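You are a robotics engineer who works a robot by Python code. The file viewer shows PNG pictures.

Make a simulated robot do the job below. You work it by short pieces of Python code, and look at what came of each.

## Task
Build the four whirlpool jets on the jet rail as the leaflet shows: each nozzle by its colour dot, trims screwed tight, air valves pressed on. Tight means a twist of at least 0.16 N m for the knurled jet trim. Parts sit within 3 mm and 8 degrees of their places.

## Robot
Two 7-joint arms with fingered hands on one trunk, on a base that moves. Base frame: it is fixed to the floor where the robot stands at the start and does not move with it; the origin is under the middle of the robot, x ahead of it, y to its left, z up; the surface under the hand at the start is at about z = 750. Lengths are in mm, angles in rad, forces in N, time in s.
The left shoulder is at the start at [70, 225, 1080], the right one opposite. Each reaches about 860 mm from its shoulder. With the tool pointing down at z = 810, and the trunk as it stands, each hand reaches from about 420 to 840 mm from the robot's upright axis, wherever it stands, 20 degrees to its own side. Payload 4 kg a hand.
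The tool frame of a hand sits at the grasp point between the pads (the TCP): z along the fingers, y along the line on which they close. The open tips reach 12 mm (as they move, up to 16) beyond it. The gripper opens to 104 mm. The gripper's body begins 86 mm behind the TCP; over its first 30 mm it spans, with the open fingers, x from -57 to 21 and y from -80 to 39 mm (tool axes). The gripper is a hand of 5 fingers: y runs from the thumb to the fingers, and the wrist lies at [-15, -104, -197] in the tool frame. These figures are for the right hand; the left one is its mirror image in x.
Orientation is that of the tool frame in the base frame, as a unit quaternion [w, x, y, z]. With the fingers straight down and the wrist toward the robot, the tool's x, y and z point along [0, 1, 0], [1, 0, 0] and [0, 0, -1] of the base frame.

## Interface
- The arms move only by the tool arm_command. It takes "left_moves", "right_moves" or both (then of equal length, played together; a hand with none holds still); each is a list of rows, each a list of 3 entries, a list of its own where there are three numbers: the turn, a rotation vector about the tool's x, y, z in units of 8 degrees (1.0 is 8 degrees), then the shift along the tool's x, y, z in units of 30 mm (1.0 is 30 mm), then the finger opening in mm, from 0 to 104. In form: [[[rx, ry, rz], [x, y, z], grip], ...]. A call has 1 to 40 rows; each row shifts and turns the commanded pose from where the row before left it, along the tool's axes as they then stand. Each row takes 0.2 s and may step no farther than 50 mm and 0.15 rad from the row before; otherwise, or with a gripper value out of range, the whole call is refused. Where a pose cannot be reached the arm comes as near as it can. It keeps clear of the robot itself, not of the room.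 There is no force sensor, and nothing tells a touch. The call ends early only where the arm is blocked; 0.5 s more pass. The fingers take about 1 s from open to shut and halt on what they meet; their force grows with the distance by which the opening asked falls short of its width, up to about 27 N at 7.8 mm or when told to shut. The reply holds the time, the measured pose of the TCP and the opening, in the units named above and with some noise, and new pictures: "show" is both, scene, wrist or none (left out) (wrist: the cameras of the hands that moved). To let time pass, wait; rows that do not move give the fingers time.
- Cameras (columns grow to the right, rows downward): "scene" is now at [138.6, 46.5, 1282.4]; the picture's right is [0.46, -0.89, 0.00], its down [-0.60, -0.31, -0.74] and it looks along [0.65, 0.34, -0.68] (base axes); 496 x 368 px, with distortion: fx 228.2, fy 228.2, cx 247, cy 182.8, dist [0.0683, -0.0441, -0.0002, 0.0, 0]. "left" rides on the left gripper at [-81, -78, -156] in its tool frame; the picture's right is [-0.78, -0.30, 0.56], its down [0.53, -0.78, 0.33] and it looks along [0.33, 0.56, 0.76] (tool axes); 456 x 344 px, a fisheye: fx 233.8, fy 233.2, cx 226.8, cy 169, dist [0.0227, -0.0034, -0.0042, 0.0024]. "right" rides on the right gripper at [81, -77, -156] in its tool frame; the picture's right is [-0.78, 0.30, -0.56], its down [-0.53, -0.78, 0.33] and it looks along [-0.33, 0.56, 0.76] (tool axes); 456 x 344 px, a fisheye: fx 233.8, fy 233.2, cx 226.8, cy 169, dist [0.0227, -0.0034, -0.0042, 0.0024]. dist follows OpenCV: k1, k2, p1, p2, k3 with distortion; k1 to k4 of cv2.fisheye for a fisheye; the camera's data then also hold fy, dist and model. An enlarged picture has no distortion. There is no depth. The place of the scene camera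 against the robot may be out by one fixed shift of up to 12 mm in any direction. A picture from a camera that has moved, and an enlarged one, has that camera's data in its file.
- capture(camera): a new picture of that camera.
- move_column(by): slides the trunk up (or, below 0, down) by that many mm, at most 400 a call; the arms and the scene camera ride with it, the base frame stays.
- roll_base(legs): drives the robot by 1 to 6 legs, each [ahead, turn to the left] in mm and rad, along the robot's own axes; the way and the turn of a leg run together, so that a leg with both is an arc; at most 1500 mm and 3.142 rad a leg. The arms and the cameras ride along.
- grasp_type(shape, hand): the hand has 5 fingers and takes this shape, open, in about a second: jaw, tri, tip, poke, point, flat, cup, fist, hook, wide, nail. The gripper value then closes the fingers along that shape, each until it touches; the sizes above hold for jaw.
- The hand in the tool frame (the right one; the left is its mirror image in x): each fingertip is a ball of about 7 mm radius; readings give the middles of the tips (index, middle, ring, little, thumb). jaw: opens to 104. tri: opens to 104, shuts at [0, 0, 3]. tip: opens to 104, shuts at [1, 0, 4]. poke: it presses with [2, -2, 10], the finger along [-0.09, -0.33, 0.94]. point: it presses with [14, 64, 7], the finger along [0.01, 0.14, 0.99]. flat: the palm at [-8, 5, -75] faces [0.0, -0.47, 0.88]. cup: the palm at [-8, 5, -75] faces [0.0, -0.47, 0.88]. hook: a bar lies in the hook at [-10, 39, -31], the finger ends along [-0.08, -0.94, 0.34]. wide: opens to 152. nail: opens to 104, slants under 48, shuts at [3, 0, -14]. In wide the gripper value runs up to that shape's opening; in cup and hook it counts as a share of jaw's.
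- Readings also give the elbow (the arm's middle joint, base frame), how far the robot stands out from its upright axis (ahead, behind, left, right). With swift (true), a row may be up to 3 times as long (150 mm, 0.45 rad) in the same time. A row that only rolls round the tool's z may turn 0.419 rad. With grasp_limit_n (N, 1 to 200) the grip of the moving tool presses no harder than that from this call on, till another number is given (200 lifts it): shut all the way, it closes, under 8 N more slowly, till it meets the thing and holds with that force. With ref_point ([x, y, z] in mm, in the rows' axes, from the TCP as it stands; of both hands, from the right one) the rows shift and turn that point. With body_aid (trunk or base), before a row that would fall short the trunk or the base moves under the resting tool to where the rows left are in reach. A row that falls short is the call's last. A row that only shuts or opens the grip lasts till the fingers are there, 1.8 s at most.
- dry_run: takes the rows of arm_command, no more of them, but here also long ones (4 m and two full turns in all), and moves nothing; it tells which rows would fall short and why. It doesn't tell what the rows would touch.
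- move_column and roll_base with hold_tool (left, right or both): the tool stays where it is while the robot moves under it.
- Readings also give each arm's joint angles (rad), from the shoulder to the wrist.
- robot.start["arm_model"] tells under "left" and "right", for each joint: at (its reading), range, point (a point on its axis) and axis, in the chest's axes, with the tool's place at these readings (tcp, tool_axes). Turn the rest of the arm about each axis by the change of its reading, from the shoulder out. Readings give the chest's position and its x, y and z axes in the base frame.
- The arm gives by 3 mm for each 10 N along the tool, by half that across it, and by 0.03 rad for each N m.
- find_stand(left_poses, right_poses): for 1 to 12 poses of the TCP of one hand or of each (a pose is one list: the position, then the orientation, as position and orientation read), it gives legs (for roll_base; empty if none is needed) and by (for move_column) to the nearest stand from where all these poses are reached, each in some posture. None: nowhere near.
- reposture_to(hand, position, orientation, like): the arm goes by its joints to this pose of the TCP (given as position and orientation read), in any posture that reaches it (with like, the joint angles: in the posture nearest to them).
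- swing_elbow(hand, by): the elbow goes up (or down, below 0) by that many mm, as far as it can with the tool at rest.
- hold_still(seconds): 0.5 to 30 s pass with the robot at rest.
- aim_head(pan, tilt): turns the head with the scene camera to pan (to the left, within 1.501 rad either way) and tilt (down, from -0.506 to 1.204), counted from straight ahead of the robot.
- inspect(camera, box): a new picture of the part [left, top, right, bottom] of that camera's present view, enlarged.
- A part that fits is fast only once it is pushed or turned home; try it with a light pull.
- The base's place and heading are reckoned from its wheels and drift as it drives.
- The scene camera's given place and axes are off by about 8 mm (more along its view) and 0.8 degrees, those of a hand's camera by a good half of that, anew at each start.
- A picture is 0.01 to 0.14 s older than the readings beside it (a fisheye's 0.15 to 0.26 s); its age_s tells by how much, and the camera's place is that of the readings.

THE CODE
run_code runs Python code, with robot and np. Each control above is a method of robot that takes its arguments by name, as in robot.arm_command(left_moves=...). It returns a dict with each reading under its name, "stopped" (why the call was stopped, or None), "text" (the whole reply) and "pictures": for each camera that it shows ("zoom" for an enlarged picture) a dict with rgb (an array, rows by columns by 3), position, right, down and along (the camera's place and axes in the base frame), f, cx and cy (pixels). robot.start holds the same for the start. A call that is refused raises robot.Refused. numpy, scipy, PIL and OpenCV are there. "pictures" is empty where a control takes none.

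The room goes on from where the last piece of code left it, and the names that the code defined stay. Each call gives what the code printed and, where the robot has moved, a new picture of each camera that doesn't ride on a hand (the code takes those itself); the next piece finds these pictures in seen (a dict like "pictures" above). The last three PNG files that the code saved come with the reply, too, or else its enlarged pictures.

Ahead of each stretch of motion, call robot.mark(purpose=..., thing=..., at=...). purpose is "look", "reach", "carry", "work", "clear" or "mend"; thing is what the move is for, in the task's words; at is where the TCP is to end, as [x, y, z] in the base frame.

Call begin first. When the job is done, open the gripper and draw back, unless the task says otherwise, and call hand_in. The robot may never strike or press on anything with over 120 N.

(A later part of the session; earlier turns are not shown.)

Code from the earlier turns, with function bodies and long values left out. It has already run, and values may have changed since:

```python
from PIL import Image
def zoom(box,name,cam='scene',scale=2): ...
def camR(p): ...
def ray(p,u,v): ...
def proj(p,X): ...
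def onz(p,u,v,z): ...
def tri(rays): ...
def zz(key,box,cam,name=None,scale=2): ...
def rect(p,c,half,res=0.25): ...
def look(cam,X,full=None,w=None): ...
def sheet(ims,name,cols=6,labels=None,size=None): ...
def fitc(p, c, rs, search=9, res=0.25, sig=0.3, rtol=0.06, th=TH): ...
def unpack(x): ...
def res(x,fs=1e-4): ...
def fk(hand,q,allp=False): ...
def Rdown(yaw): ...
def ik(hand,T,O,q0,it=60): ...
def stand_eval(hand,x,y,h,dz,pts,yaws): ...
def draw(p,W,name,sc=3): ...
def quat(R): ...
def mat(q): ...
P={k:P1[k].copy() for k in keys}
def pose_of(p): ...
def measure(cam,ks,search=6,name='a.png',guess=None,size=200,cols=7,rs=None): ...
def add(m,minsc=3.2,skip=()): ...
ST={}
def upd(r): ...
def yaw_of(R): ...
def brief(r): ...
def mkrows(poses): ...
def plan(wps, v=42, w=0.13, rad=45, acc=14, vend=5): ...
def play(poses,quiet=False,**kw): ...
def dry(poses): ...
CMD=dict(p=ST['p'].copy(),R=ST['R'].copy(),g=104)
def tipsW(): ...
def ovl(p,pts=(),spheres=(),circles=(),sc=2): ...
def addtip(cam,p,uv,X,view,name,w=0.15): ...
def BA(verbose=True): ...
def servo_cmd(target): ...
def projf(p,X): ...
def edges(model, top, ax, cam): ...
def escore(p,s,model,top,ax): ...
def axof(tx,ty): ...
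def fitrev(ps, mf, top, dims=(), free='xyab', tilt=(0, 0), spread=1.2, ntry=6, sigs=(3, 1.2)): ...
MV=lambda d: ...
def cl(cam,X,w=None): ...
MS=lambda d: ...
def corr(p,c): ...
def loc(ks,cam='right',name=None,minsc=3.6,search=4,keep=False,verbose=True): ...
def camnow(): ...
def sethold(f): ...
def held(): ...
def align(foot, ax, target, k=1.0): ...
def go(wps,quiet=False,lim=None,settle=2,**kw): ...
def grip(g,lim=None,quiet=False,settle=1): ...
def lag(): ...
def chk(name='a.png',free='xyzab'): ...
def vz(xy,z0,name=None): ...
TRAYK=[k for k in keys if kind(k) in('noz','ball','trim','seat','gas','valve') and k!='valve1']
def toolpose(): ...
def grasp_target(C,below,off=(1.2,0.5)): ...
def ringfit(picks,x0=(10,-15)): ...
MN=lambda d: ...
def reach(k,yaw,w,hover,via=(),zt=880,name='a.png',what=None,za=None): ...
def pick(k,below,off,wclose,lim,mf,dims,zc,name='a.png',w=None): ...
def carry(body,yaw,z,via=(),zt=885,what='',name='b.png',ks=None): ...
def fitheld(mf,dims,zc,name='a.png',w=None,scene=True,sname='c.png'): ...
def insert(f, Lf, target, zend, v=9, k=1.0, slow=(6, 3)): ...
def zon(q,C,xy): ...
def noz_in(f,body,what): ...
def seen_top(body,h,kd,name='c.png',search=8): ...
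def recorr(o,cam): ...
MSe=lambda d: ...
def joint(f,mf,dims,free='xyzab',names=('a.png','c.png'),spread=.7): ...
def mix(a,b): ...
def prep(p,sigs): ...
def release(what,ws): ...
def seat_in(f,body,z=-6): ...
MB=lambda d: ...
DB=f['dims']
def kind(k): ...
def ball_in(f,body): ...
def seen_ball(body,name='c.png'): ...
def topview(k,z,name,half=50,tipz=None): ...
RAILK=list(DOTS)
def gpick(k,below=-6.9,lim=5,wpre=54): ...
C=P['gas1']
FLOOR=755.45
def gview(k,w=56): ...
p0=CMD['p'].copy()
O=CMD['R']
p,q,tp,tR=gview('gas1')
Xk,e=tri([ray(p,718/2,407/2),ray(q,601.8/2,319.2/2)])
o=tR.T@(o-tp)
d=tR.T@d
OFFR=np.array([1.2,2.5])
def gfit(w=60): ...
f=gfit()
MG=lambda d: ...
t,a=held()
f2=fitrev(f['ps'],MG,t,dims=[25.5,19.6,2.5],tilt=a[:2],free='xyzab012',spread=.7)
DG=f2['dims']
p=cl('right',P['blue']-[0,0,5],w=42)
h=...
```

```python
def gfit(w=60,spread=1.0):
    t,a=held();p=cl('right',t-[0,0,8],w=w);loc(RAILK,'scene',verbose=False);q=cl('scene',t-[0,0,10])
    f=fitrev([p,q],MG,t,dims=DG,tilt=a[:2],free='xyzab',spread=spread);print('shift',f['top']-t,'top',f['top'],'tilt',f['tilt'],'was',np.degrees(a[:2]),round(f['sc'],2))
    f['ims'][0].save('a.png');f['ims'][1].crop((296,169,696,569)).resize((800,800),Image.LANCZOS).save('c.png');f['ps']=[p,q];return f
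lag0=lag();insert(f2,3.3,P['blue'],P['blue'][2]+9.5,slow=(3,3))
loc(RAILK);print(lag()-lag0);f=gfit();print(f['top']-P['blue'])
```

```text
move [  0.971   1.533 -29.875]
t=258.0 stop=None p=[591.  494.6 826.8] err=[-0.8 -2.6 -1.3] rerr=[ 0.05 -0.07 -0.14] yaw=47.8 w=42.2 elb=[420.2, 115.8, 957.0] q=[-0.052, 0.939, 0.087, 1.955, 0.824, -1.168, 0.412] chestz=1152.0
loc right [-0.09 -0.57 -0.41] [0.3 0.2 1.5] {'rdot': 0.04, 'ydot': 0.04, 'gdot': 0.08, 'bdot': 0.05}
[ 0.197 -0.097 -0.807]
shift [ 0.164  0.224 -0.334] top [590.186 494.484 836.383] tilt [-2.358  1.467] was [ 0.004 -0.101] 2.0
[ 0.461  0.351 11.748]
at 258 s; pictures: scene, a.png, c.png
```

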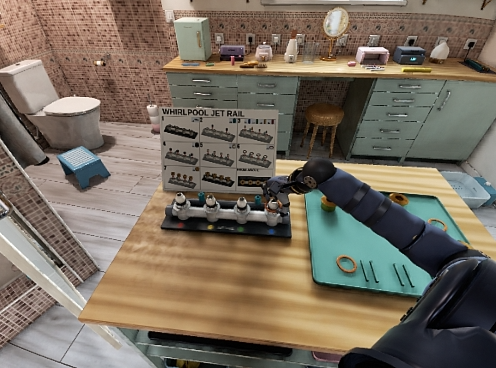

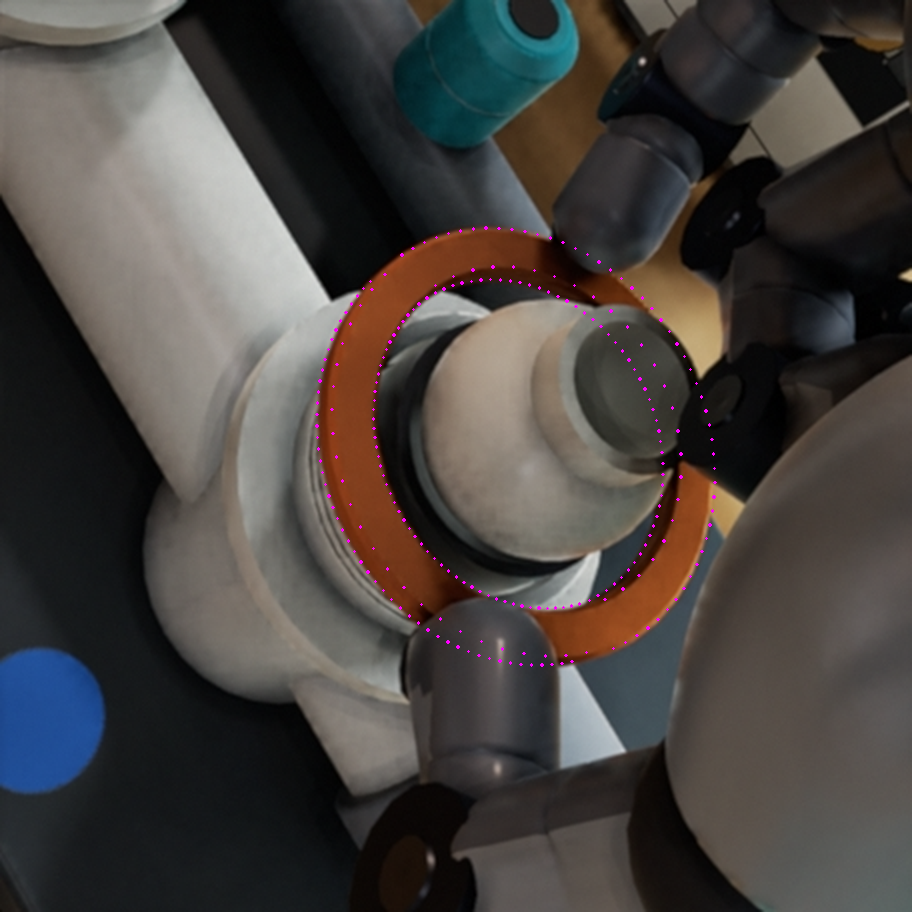

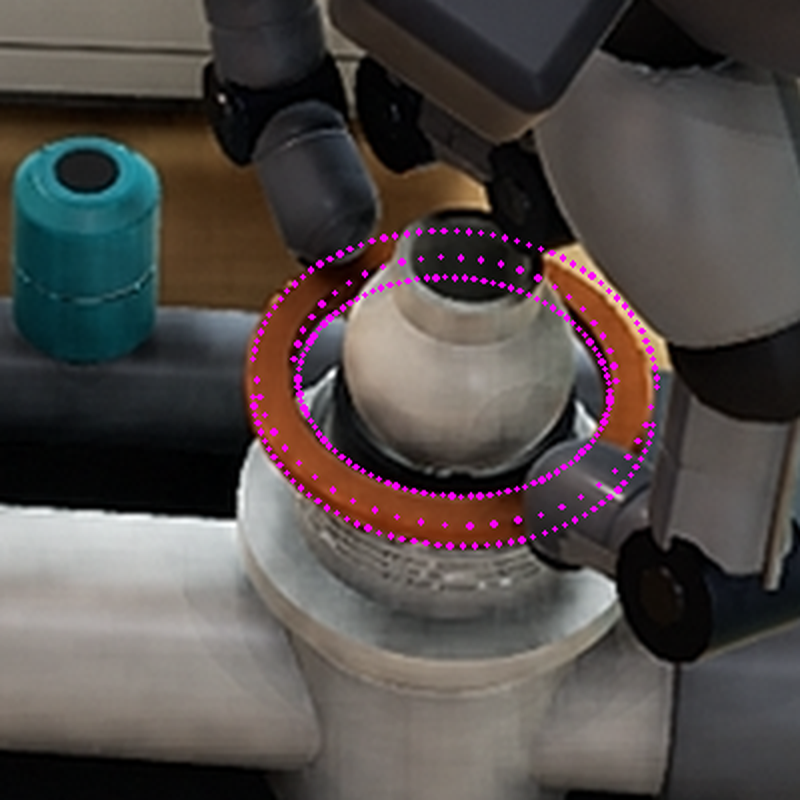

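```python
robot.mark(purpose='clear',thing='orange gasket',at=(CMD['p']+[0,0,50]).round().tolist())
play([(CMD['p']+[0,0,1],CMD['R'],55),(CMD['p']+[0,0,4],CMD['R'],56),(CMD['p']+[0,0,4],CMD['R'],56),(CMD['p']+[0,0,4],CMD['R'],56)],grasp_limit_n=200)
loc(RAILK,verbose=False);loc(RAILK,'scene',verbose=False)
def gseated(body,cams=('right','scene'),name=('a.png','c.png')):
    t=P[body]+[0,0,-11.7+3.3];ps_=[cl(c,t+[0,0,12],w=55 if c=='right' else None) for c in cams]
    h=fitrev(ps_,lambda d:[('c',d[0],-d[2],'near',50),('c',d[0]-.5,0,'near',50),('c',d[1],-0.5,'near',30)],t,dims=DG,free='xyzab' if len(cams)>1 else 'zab',spread=.8)
    print(body,'gasket',h['top']-t,h['tilt'],round(h['sc'],2))
    for c,im,n in zip(cams,h['ims'],name): (im if c=='right' else im.crop((296,169,696,569)).resize((800,800),Image.LANCZOS)).save(n)
gseated('blue')
```

```text
t=259.3 stop=None p=[589.6 494.7 831.5] err=[-2.2 -2.5 -0.6] rerr=[ 0.01 -0.17 -0.14] yaw=47.8 w=56.1 elb=[423.1, 115.2, 962.0] q=[-0.049, 0.946, 0.093, 1.963, 0.831, -1.176, 0.415] chestz=1152.0
blue gasket [-3.614 -0.255  8.864] [-27.657  -7.995] 2.92
at 259 s; pictures: scene, a.png, c.png
```

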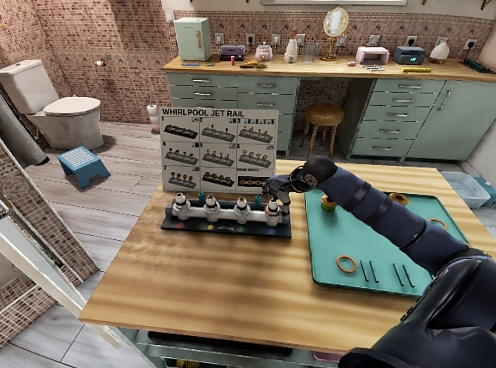

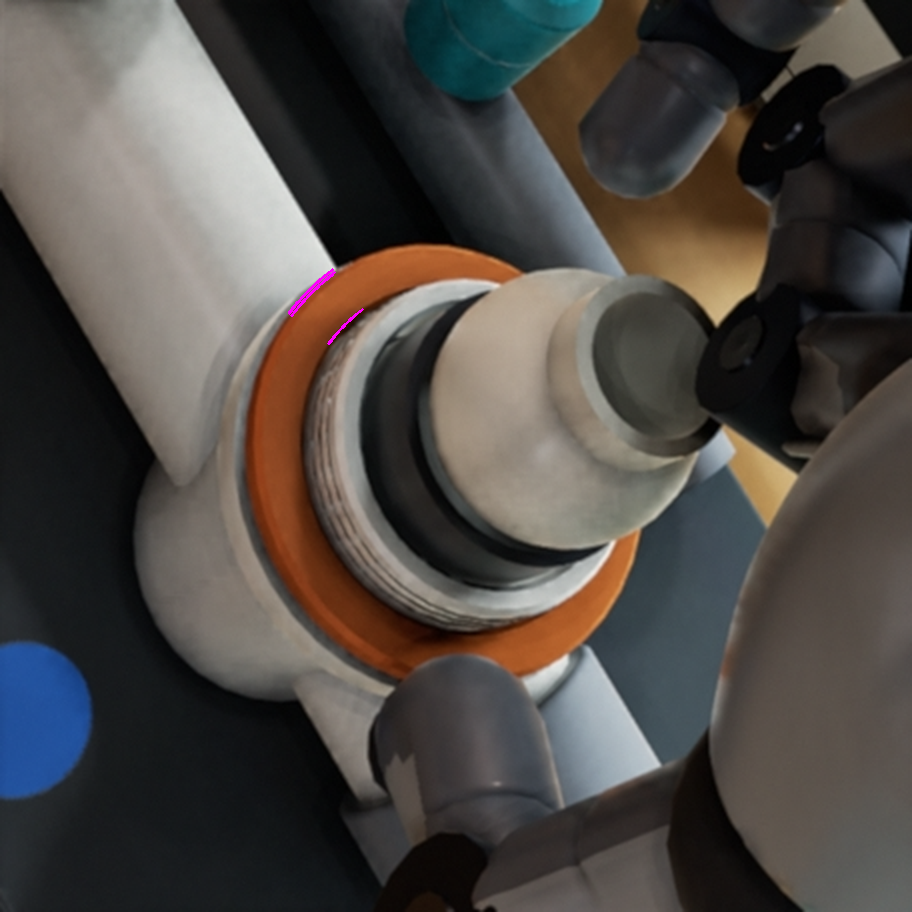

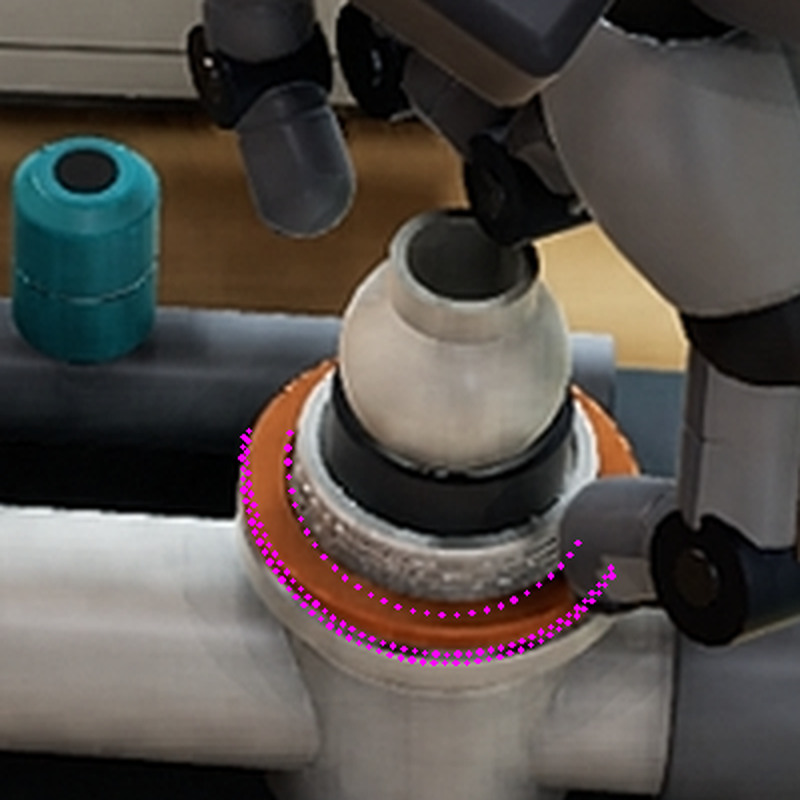

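```python
def gseen(body,name='c.png'):
    loc(RAILK,'scene',verbose=False);t=P[body]+[0,0,-11.7+3.3];q=cl('scene',t+[0,0,12])
    ovl(q,circles=[(t,25.0)]).crop((296,169,696,569)).resize((800,800),Image.LANCZOS).save(name)
    h=fitrev(q,MB,P[body]+[0,0,32],dims=DB,free='xyab',sigs=(2,1));print(body,'ball top rel',h['top']-P[body],'tilt',h['tilt'],round(h['sc'],2))
CMD['g']=55
mr=reach('gas2',-24,51,772,via=[([565,400,872],20,51)],zt=884,what='orange gasket',za=815,name='tmp.jpg')
gseen('blue');print(ST['tips'][[0,4]].tolist())
p=topview('gas2',762,'a.png',half=80);ovl(p).save('b.png')
```

```text
t=263.0 stop=None p=[516.1 261.8 772. ] err=[-0.4 -2.9 -0. ] rerr=[ 0.06 -0.1   0.08] yaw=-23.9 w=50.5 elb=[236.7, 40.3, 915.1] q=[-0.653, 0.506, 0.454, 2.351, 0.038, -1.66, 1.319] chestz=1152.1
loc right [ 0.67 -0.19 -0.85] [-0.1  0.8  2.3] {'trim1': 0.05, 'gas2': 0.02, 'trim3': 0.11, 'gas3': 0.13, 'gas4': 0.17, 'trim4': 0.17}
lag [ 0.415 -4.236 -1.931]
blue ball top rel [ 0.432  0.694 32.   ] tilt [-0.364 -0.071] 3.23
[[-0.2, 32.2, -12.1], [0.3, -32.9, -12.4]]
at 263 s; pictures: scene, c.png, a.png, b.png
```

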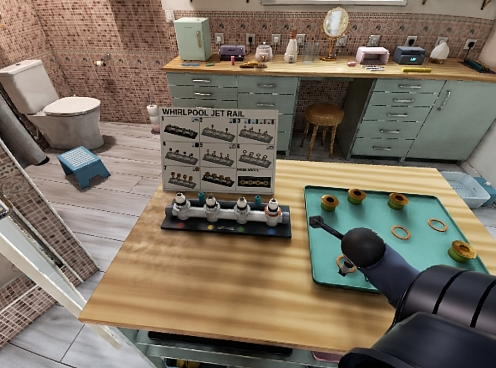

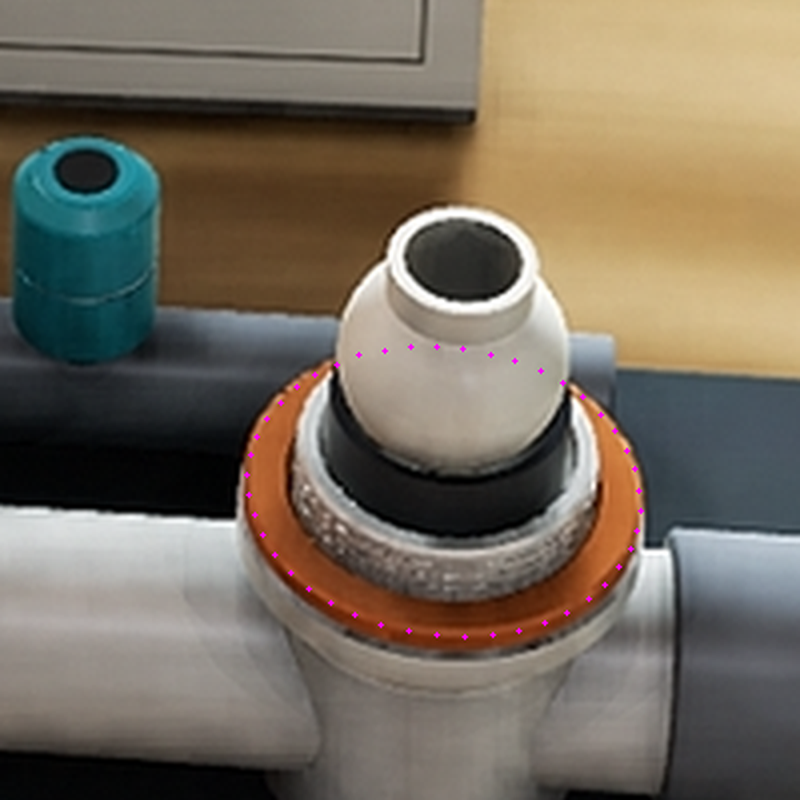

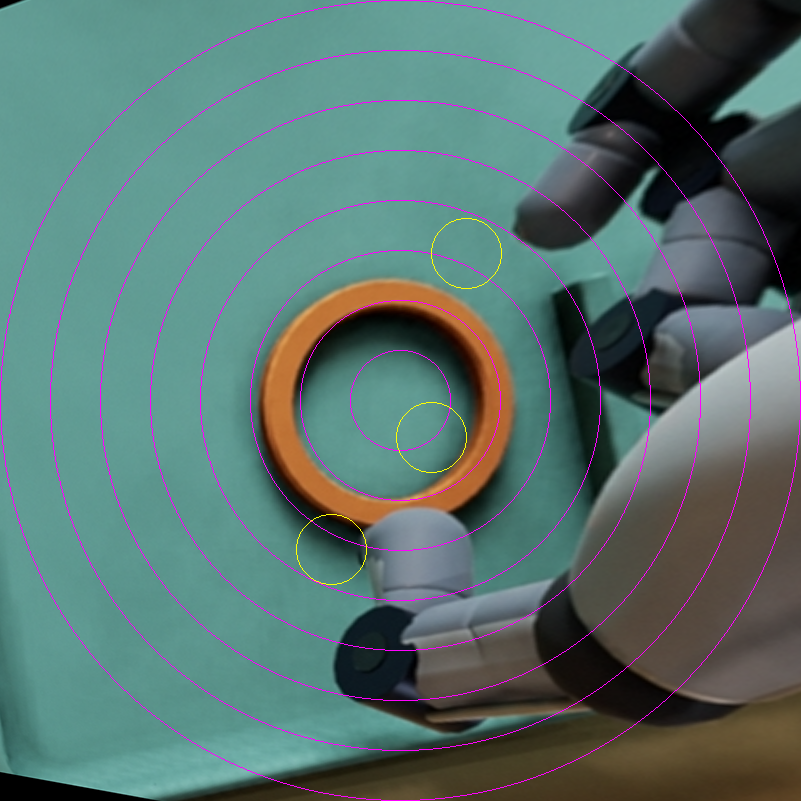

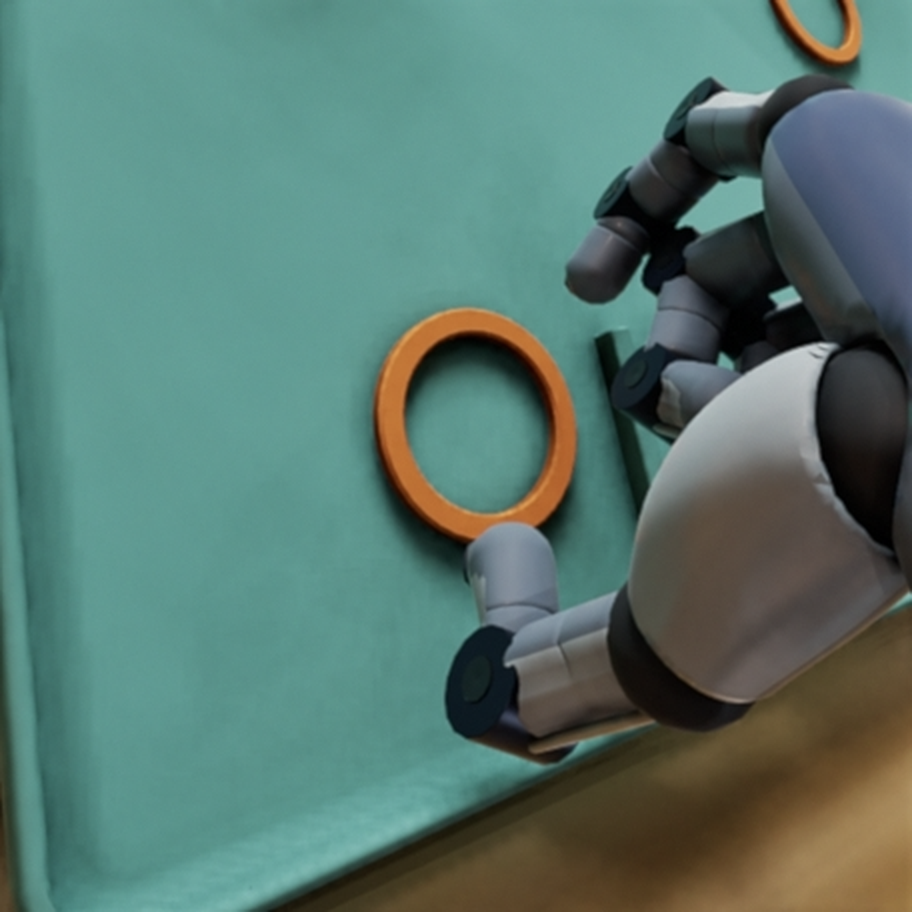

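```python
def gpick(k):
    C=measure('right',[k],search=3,name=None)[k]['C'];X=grasp_target(C,C[2]-(FLOOR-5.2),(0.6,-0.1));print('corr',X-CMD['p']);l0=lag();O=CMD['R']
    ps=plan([(X+[0,0,14],None,51),(X+[0,0,4],None,51)],v=10,rad=4)+[(X+[0,0,1.5],O,51),(X,O,51),(X,O,51)]+[(X-[0,0,1.5],O,0),(X-[0,0,2.8],O,0),(X-[0,0,2.8],O,0),(X-[0,0,2.8],O,0)]
    play(ps,grasp_limit_n=5);print(ST['tips'][[0,4]].tolist());TRAYK.remove(k)
    assert 39<ST['w']<48,'width'
    robot.mark(purpose='carry',thing='orange gasket',at=P[NEXT].round().tolist())
    play([(X+[0,0,h],O,0) for h in(1,8,16,24,24)]);print(ST['tips'][[0,4]].tolist())
    camnow();tp,tR=toolpose();t=tp+tR@[0.8,-0.4,-9.3];p=cl('right',t,w=60);f=fitrev(p,MG,t,dims=DG,free='xyab');print('ring in tool',tR.T@(f['top']-tp),f['tilt'],f['sc']);f['ims'][0].save('a.png');sethold(f)
    assert f['sc']>1.5 and 39<ST['w']<48,'held?'
NEXT='green';gpick('gas2')
```

```text
corr [  0.928   2.344 -21.046]
t=265.5 stop=None p=[516.  264.6 748. ] err=[-1.4 -2.4 -0.2] rerr=[ 0.12 -0.19  0.08] yaw=-23.9 w=43.9 elb=[231.7, 42.3, 912.6] q=[-0.646, 0.482, 0.407, 2.297, -0.009, -1.597, 1.335] chestz=1151.1
[[0.1, 28.9, -13.7], [1.2, -29.0, -15.1]]
t=266.9 stop=None p=[516.2 263.4 774.1] err=[-1.2 -3.6 -0.9] rerr=[0.   0.   0.08] yaw=-23.9 w=43.8 elb=[243.4, 39.6, 913.5] q=[-0.641, 0.513, 0.452, 2.356, 0.042, -1.677, 1.321] chestz=1151.9
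[[1.0, 29.8, -13.9], [1.2, -29.0, -15.1]]
ring in tool [ 0.438  0.963 -9.299] [2.679 3.798] 3.022601125414662
at 267 s; pictures: scene, a.png
```

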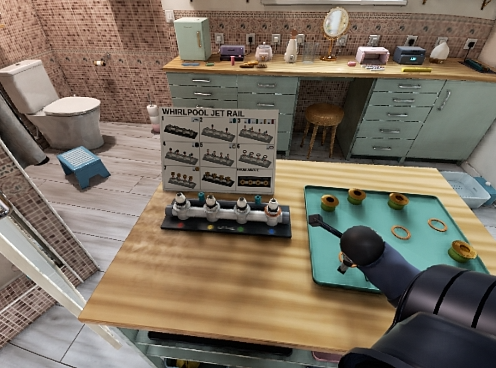

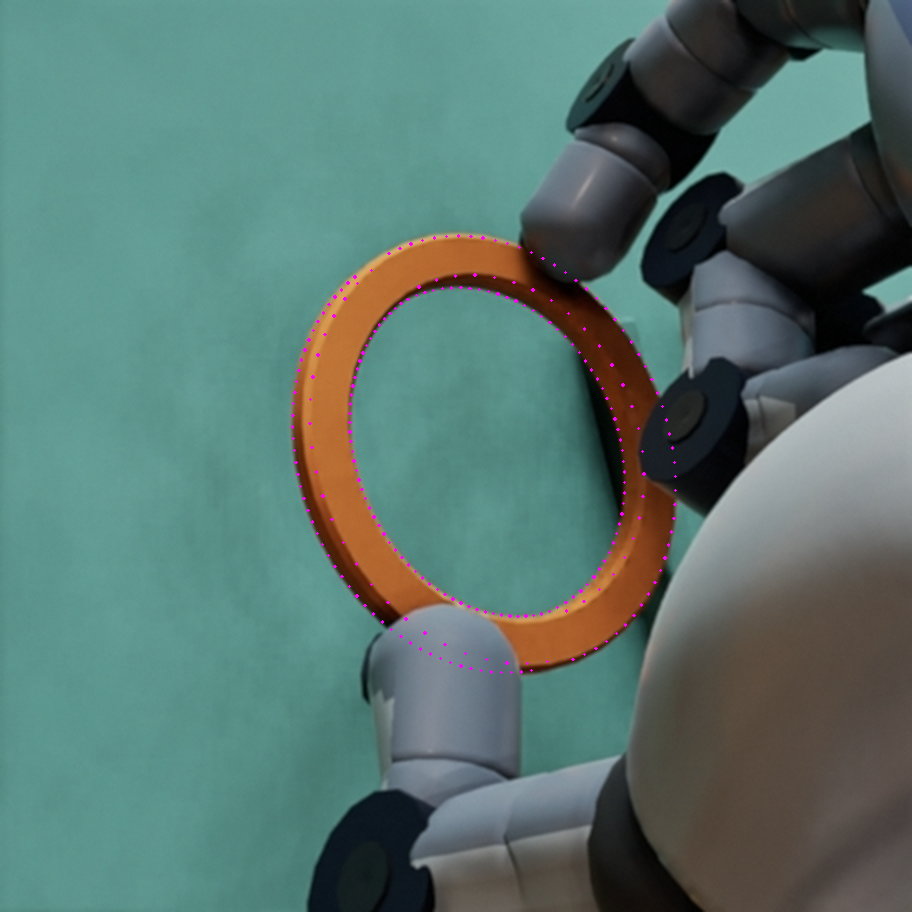

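```python
def carry(body,yaw,z,via=(),zt=885,what='',name='b.png',ks=None,up=None):
    X=P[body];robot.mark(purpose='carry',thing=what,at=np.r_[X[:2],z-20].round().tolist())
    p0=CMD['p'];tg=np.r_[X[:2]-(Rdown(yaw)@[0.6,0.8,0])[:2]+OFFR,z]
    wps=[(np.r_[p0[:2],up or max(p0[2]+70,zt-25)],None,None)]+list(via)+[(np.r_[tg[:2],max(zt,z+20)],yaw,None),(tg,yaw,None)]
    ps=plan(wps);t=dry(ps)
    if not t.startswith('every row'): print(t);raise RuntimeError('reach')
    play(ps+[ps[-1]]*2)
    m=loc(ks or RAILK,name=name);print('lag',lag());return m
mr=carry('green',52,860,via=[([555,400,872],15,None)],zt=882,what='orange gasket',up=815,name=None)
f=gfit()
```

```text
t=270.6 stop=None p=[566.1 587.2 858.4] err=[-1.5 -1.7 -1.6] rerr=[-0.25 -0.03  0.19] yaw=52.2 w=42.2 elb=[451.7, 212.4, 945.4] q=[0.401, 0.81, -0.279, 1.911, 0.653, -1.401, 0.461] chestz=1152.1
loc right [ 0.13  0.12 -0.19] [-1.4  0.6  0.6] {'rdot': 0.03, 'ydot': 0.06, 'gdot': 0.05, 'bdot': 0.01}
lag [ 0.425  0.955 -2.075]
shift [-1.887 -1.153  0.87 ] top [565.068 587.91  869.51 ] tilt [-5.526  5.508] was [-3.222  3.834] 2.0
at 271 s; pictures: scene, a.png, c.png
```

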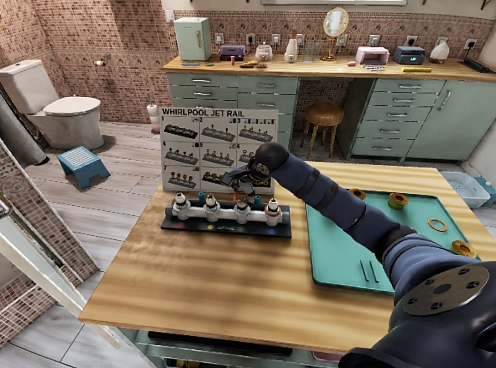

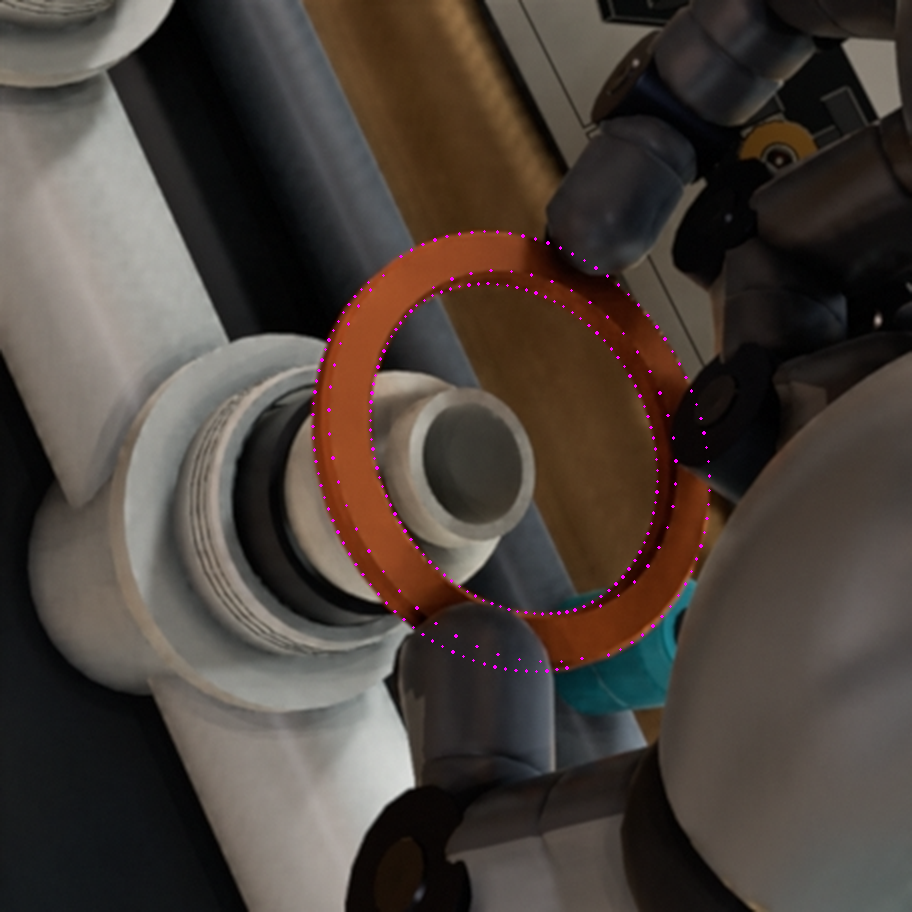

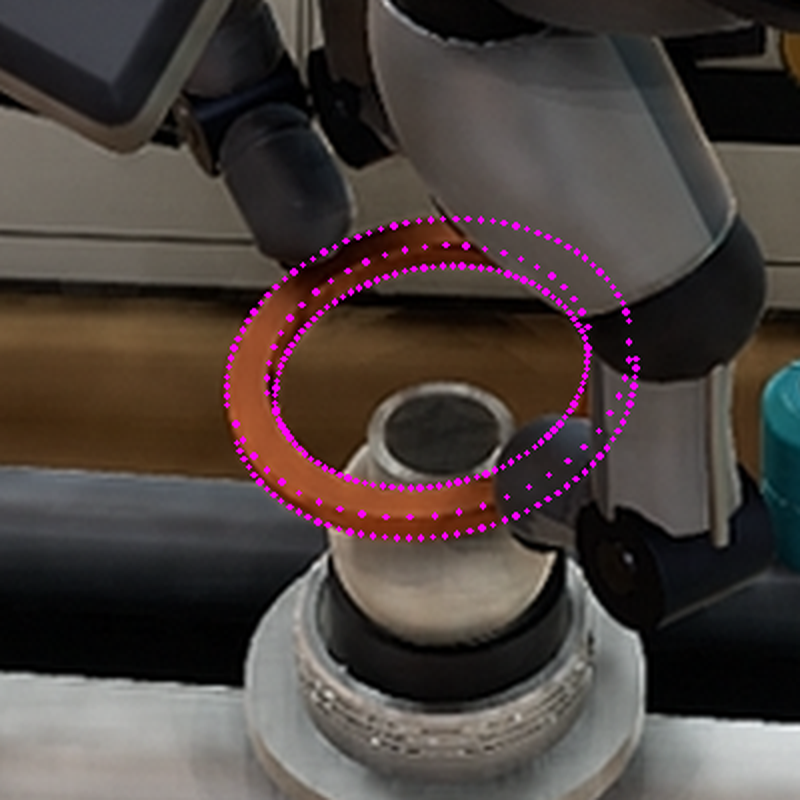

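```python
robot.mark(purpose='carry',thing='orange gasket',at=[round(float(x)) for x in P['green'][:2]]+[825])
insert(f,3.3,P['green'],P['green'][2]+9.5,k=1.15,slow=(3,3))
loc(RAILK); f=gfit()
print(P['green'])
```

```text
move [  0.379   0.52  -32.133]
t=272.5 stop=None p=[567.6 586.1 826.6] err=[-0.4 -3.3 -1.3] rerr=[-0.11 -0.28  0.18] yaw=52.1 w=42.2 elb=[433.5, 194.0, 928.5] q=[0.272, 0.799, -0.187, 1.843, 0.759, -1.218, 0.417] chestz=1152.1
loc right [ 0.16 -0.06 -0.02] [-0.4  1.7  0.1] {'rdot': 0.02, 'ydot': 0.03, 'gdot': 0.02, 'bdot': 0.01}
shift [-0.467  0.545 -0.016] top [566.625 586.422 836.788] tilt [-0.075 -0.113] was [ 0.708 -0.996] 1.95
[566.463 587.418 824.635]
at 273 s; pictures: scene, a.png, c.png
```

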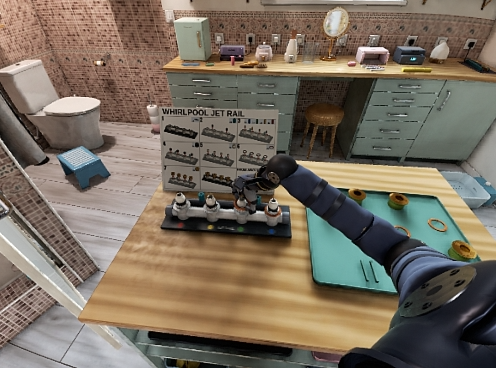

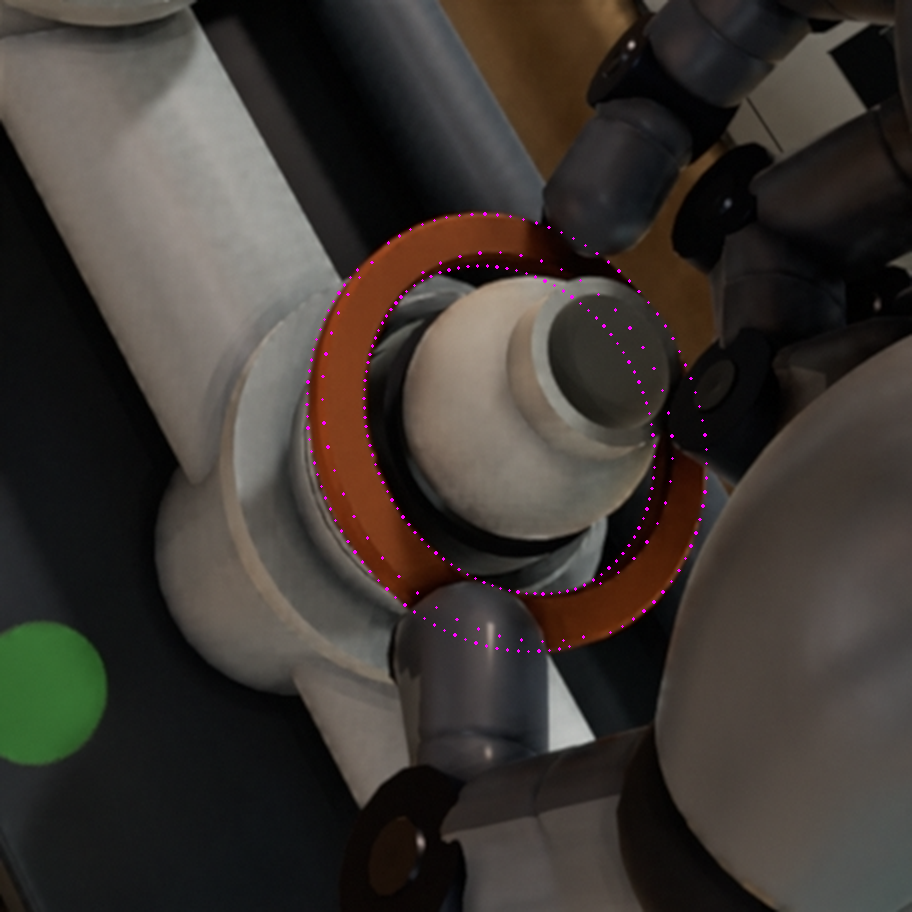

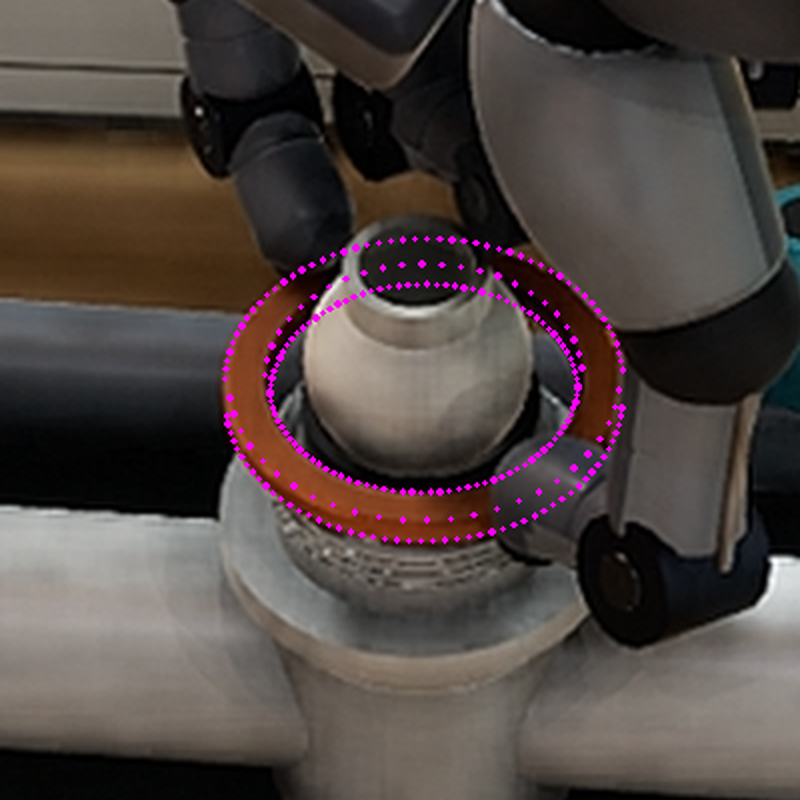

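```python
p=CMD['p']+np.array([-0.1,1.1,-0.5])
play([(p,CMD['R'],0)]*3)
loc(RAILK); f=gfit(); print(P['green'])
```

```text
t=273.2 stop=None p=[569.  588.2 824.9] err=[ 1.1 -2.3 -2.5] rerr=[-0.11 -0.28  0.18] yaw=52.1 w=42.2 elb=[437.4, 191.4, 931.5] q=[0.276, 0.796, -0.188, 1.841, 0.756, -1.22, 0.419] chestz=1152.1
loc right [ 0.12 -0.3   0.84] [1.3 4.3 0.7] {'rdot': 0.03, 'ydot': 0.01, 'gdot': 0.05, 'bdot': 0.03}
shift [-0.257  0.545 -0.322] top [566.333 587.651 836.502] tilt [ 0.269 -0.732] was [ 0.578 -0.981] 1.98
[566.463 587.418 824.635]
at 273 s; pictures: scene, a.png, c.png
```

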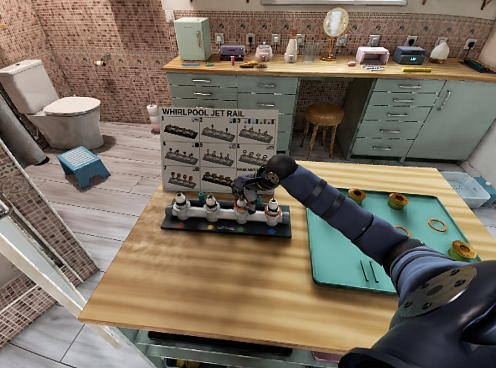

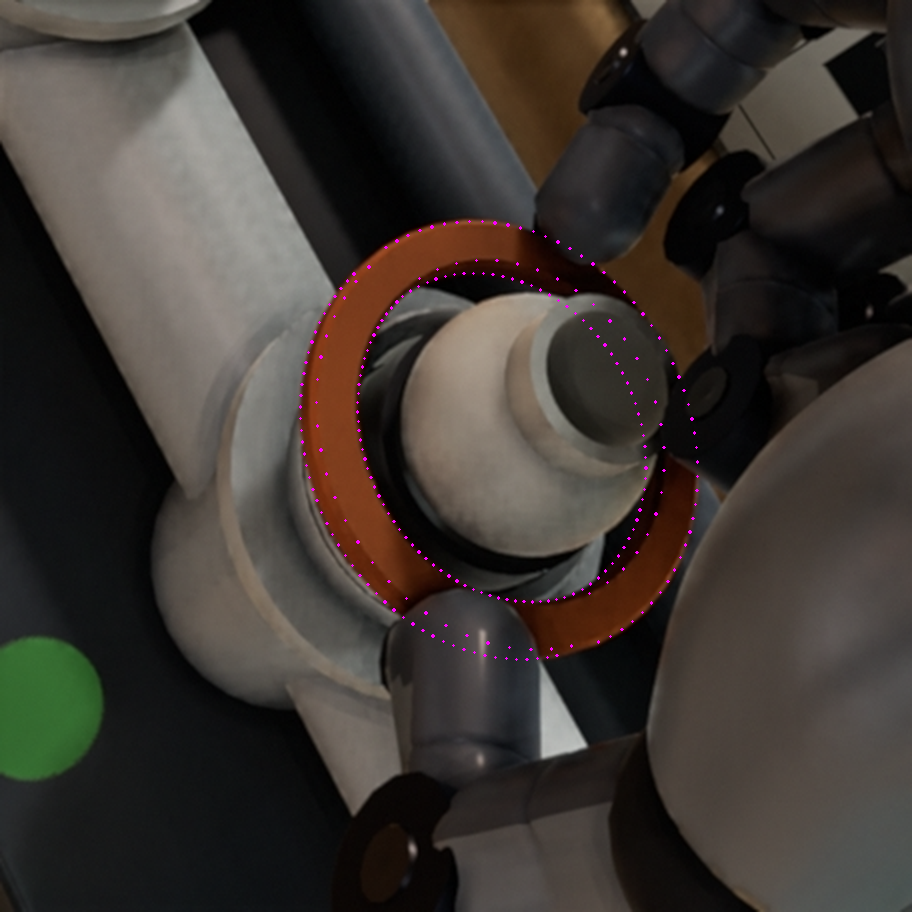

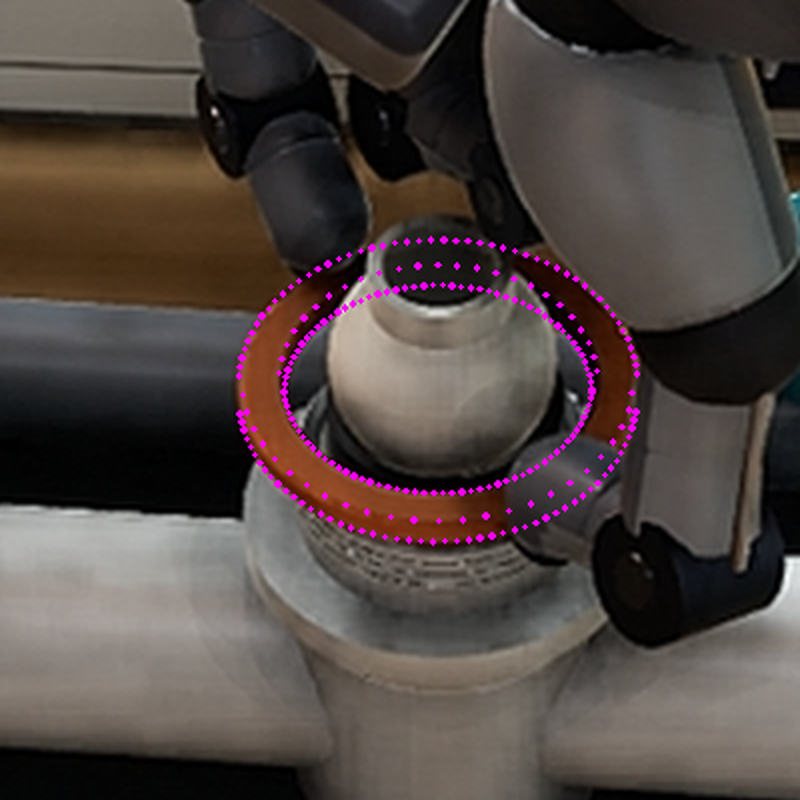

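```python
robot.mark(purpose='clear',thing='orange gasket',at=(CMD['p']+[0,0,4]).round().tolist())
p=CMD['p'].copy(); R=CMD['R'].copy()
play([(p+[0,0,1],R,55),(p+[0,0,4],R,56)],grasp_limit_n=200)
CMD['g']=55
reach('gas3',25,51,772,via=[([640,400,884],40,None)],zt=884,za=815,what='orange gasket',name='tmp.jpg')
gseen('green')
```

```text
t=274.1 stop=None p=[567.7 589.1 831.4] err=[-0.2 -1.4  0. ] rerr=[-0.11 -0.28  0.18] yaw=52.1 w=54.3 elb=[436.5, 193.4, 931.8] q=[0.286, 0.799, -0.188, 1.845, 0.763, -1.23, 0.421] chestz=1152.1
t=278.2 stop=None p=[681.8 106.8 770. ] err=[-0.5 -3.6 -2. ] rerr=[ 0.04 -0.16  0.16] yaw=25.2 w=50.7 elb=[285.7, 24.2, 942.1] q=[-0.625, 0.639, 1.073, 1.543, 1.065, -1.086, -0.356] chestz=1152.8
loc right [ 0.43 -1.38 -0.27] [-0.3  0.2  3.1] {'trim1': 0.05, 'trim2': 0.05, 'gas3': 0.06, 'trim4': 0.05}
lag [ 1.661 -2.229 -2.338]
green ball top rel [-0.734 -0.009 32.   ] tilt [-0.082 -0.275] 3.44
at 278 s; pictures: scene, c.png
```

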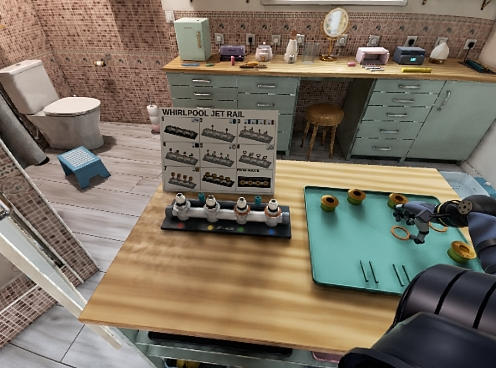

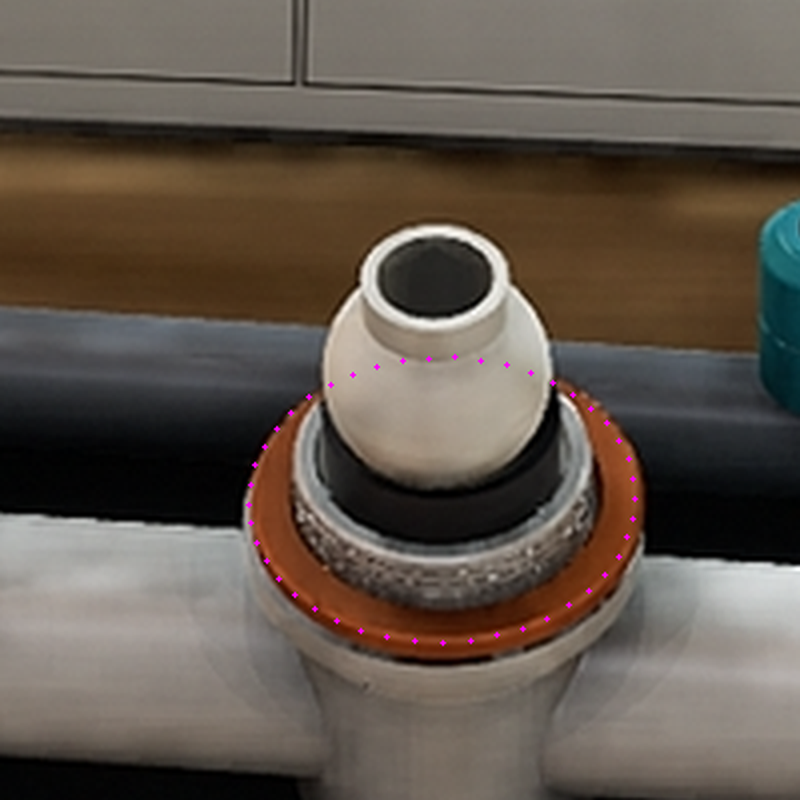

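```python
NEXT='yellow'
gpick('gas3')
```

```text
corr [  0.478   2.04  -20.831]
t=280.7 stop=None p=[682.7 109.  749.9] err=[-0.1 -3.4  1.5] rerr=[ 0.1  -0.06  0.07] yaw=25.1 w=42.7 elb=[285.3, 32.5, 932.0] q=[-0.599, 0.625, 1.033, 1.506, 1.052, -1.042, -0.38] chestz=1152.8
[[1.4, 29.5, -14.1], [0.7, -30.2, -15.3]]
t=282.0 stop=None p=[681.4 110.2 775.1] err=[-1.4 -2.2 -0.1] rerr=[ 0.1  -0.06  0.07] yaw=25.1 w=42.6 elb=[287.0, 26.6, 941.7] q=[-0.625, 0.642, 1.075, 1.555, 1.059, -1.094, -0.342] chestz=1152.8
[[1.4, 29.5, -14.1], [1.3, -30.6, -14.0]]
ring in tool [-0.042 -0.392 -9.299] [-0.738  2.307] 3.064103041613935
at 282 s; pictures: scene, a.png
```

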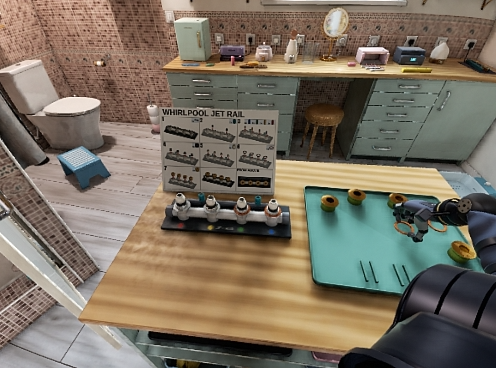

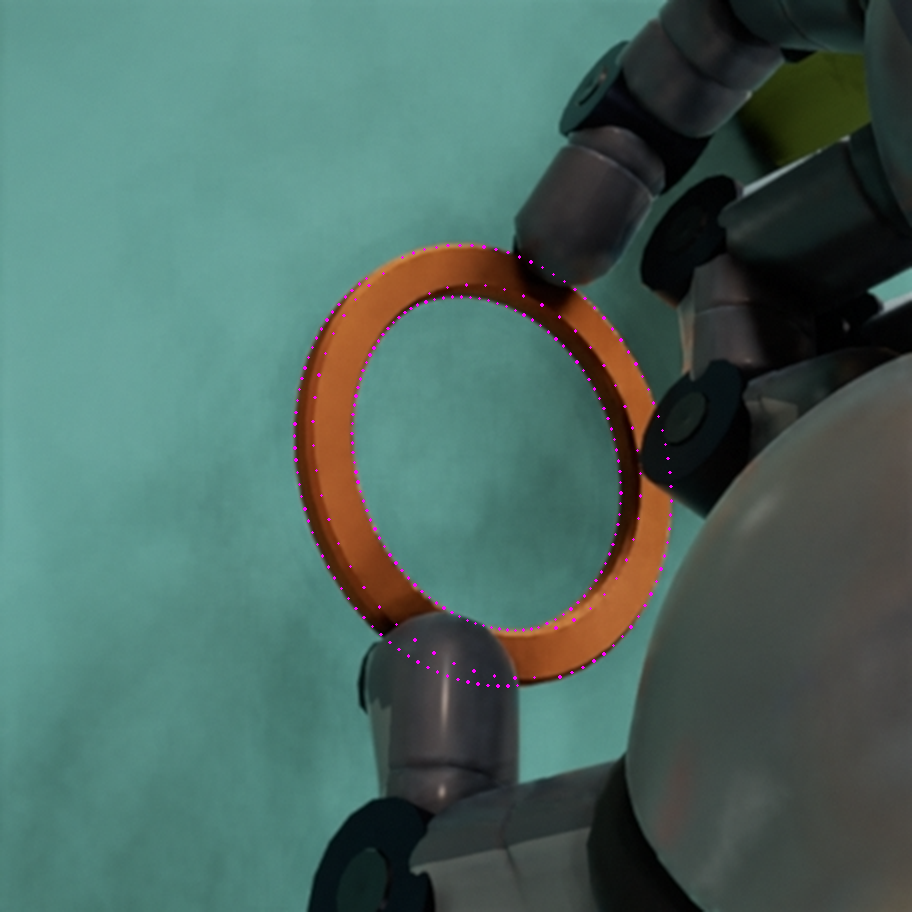

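```python
carry('yellow',62,860,via=[([630,400,882],42,None),([548,660,874],61,None)],zt=882,what='orange gasket',up=815,name=None)
f=gfit(); print(P['yellow'])
```

```text
t=286.9 stop=None p=[544.8 678.8 857.8] err=[ 0.  -3.1 -2.2] rerr=[0.08 0.33 0.12] yaw=62.1 w=42.5 elb=[455.5, 295.8, 945.9] q=[0.637, 0.642, -0.471, 1.703, 0.654, -1.365, 0.33] chestz=1152.7
loc right [ 0.09 -0.14 -0.77] [-3.   0.2  2. ] {'rdot': 0.02, 'ydot': 0.05, 'gdot': 0.05}
lag [ 1.006 -1.536 -1.204]
shift [-0.63  -0.166  0.581] top [542.936 678.214 869.364] tilt [-3.801  3.093] was [-1.615  1.503] 1.89
[543.408 680.421 824.635]
at 287 s; pictures: scene, a.png, c.png
```

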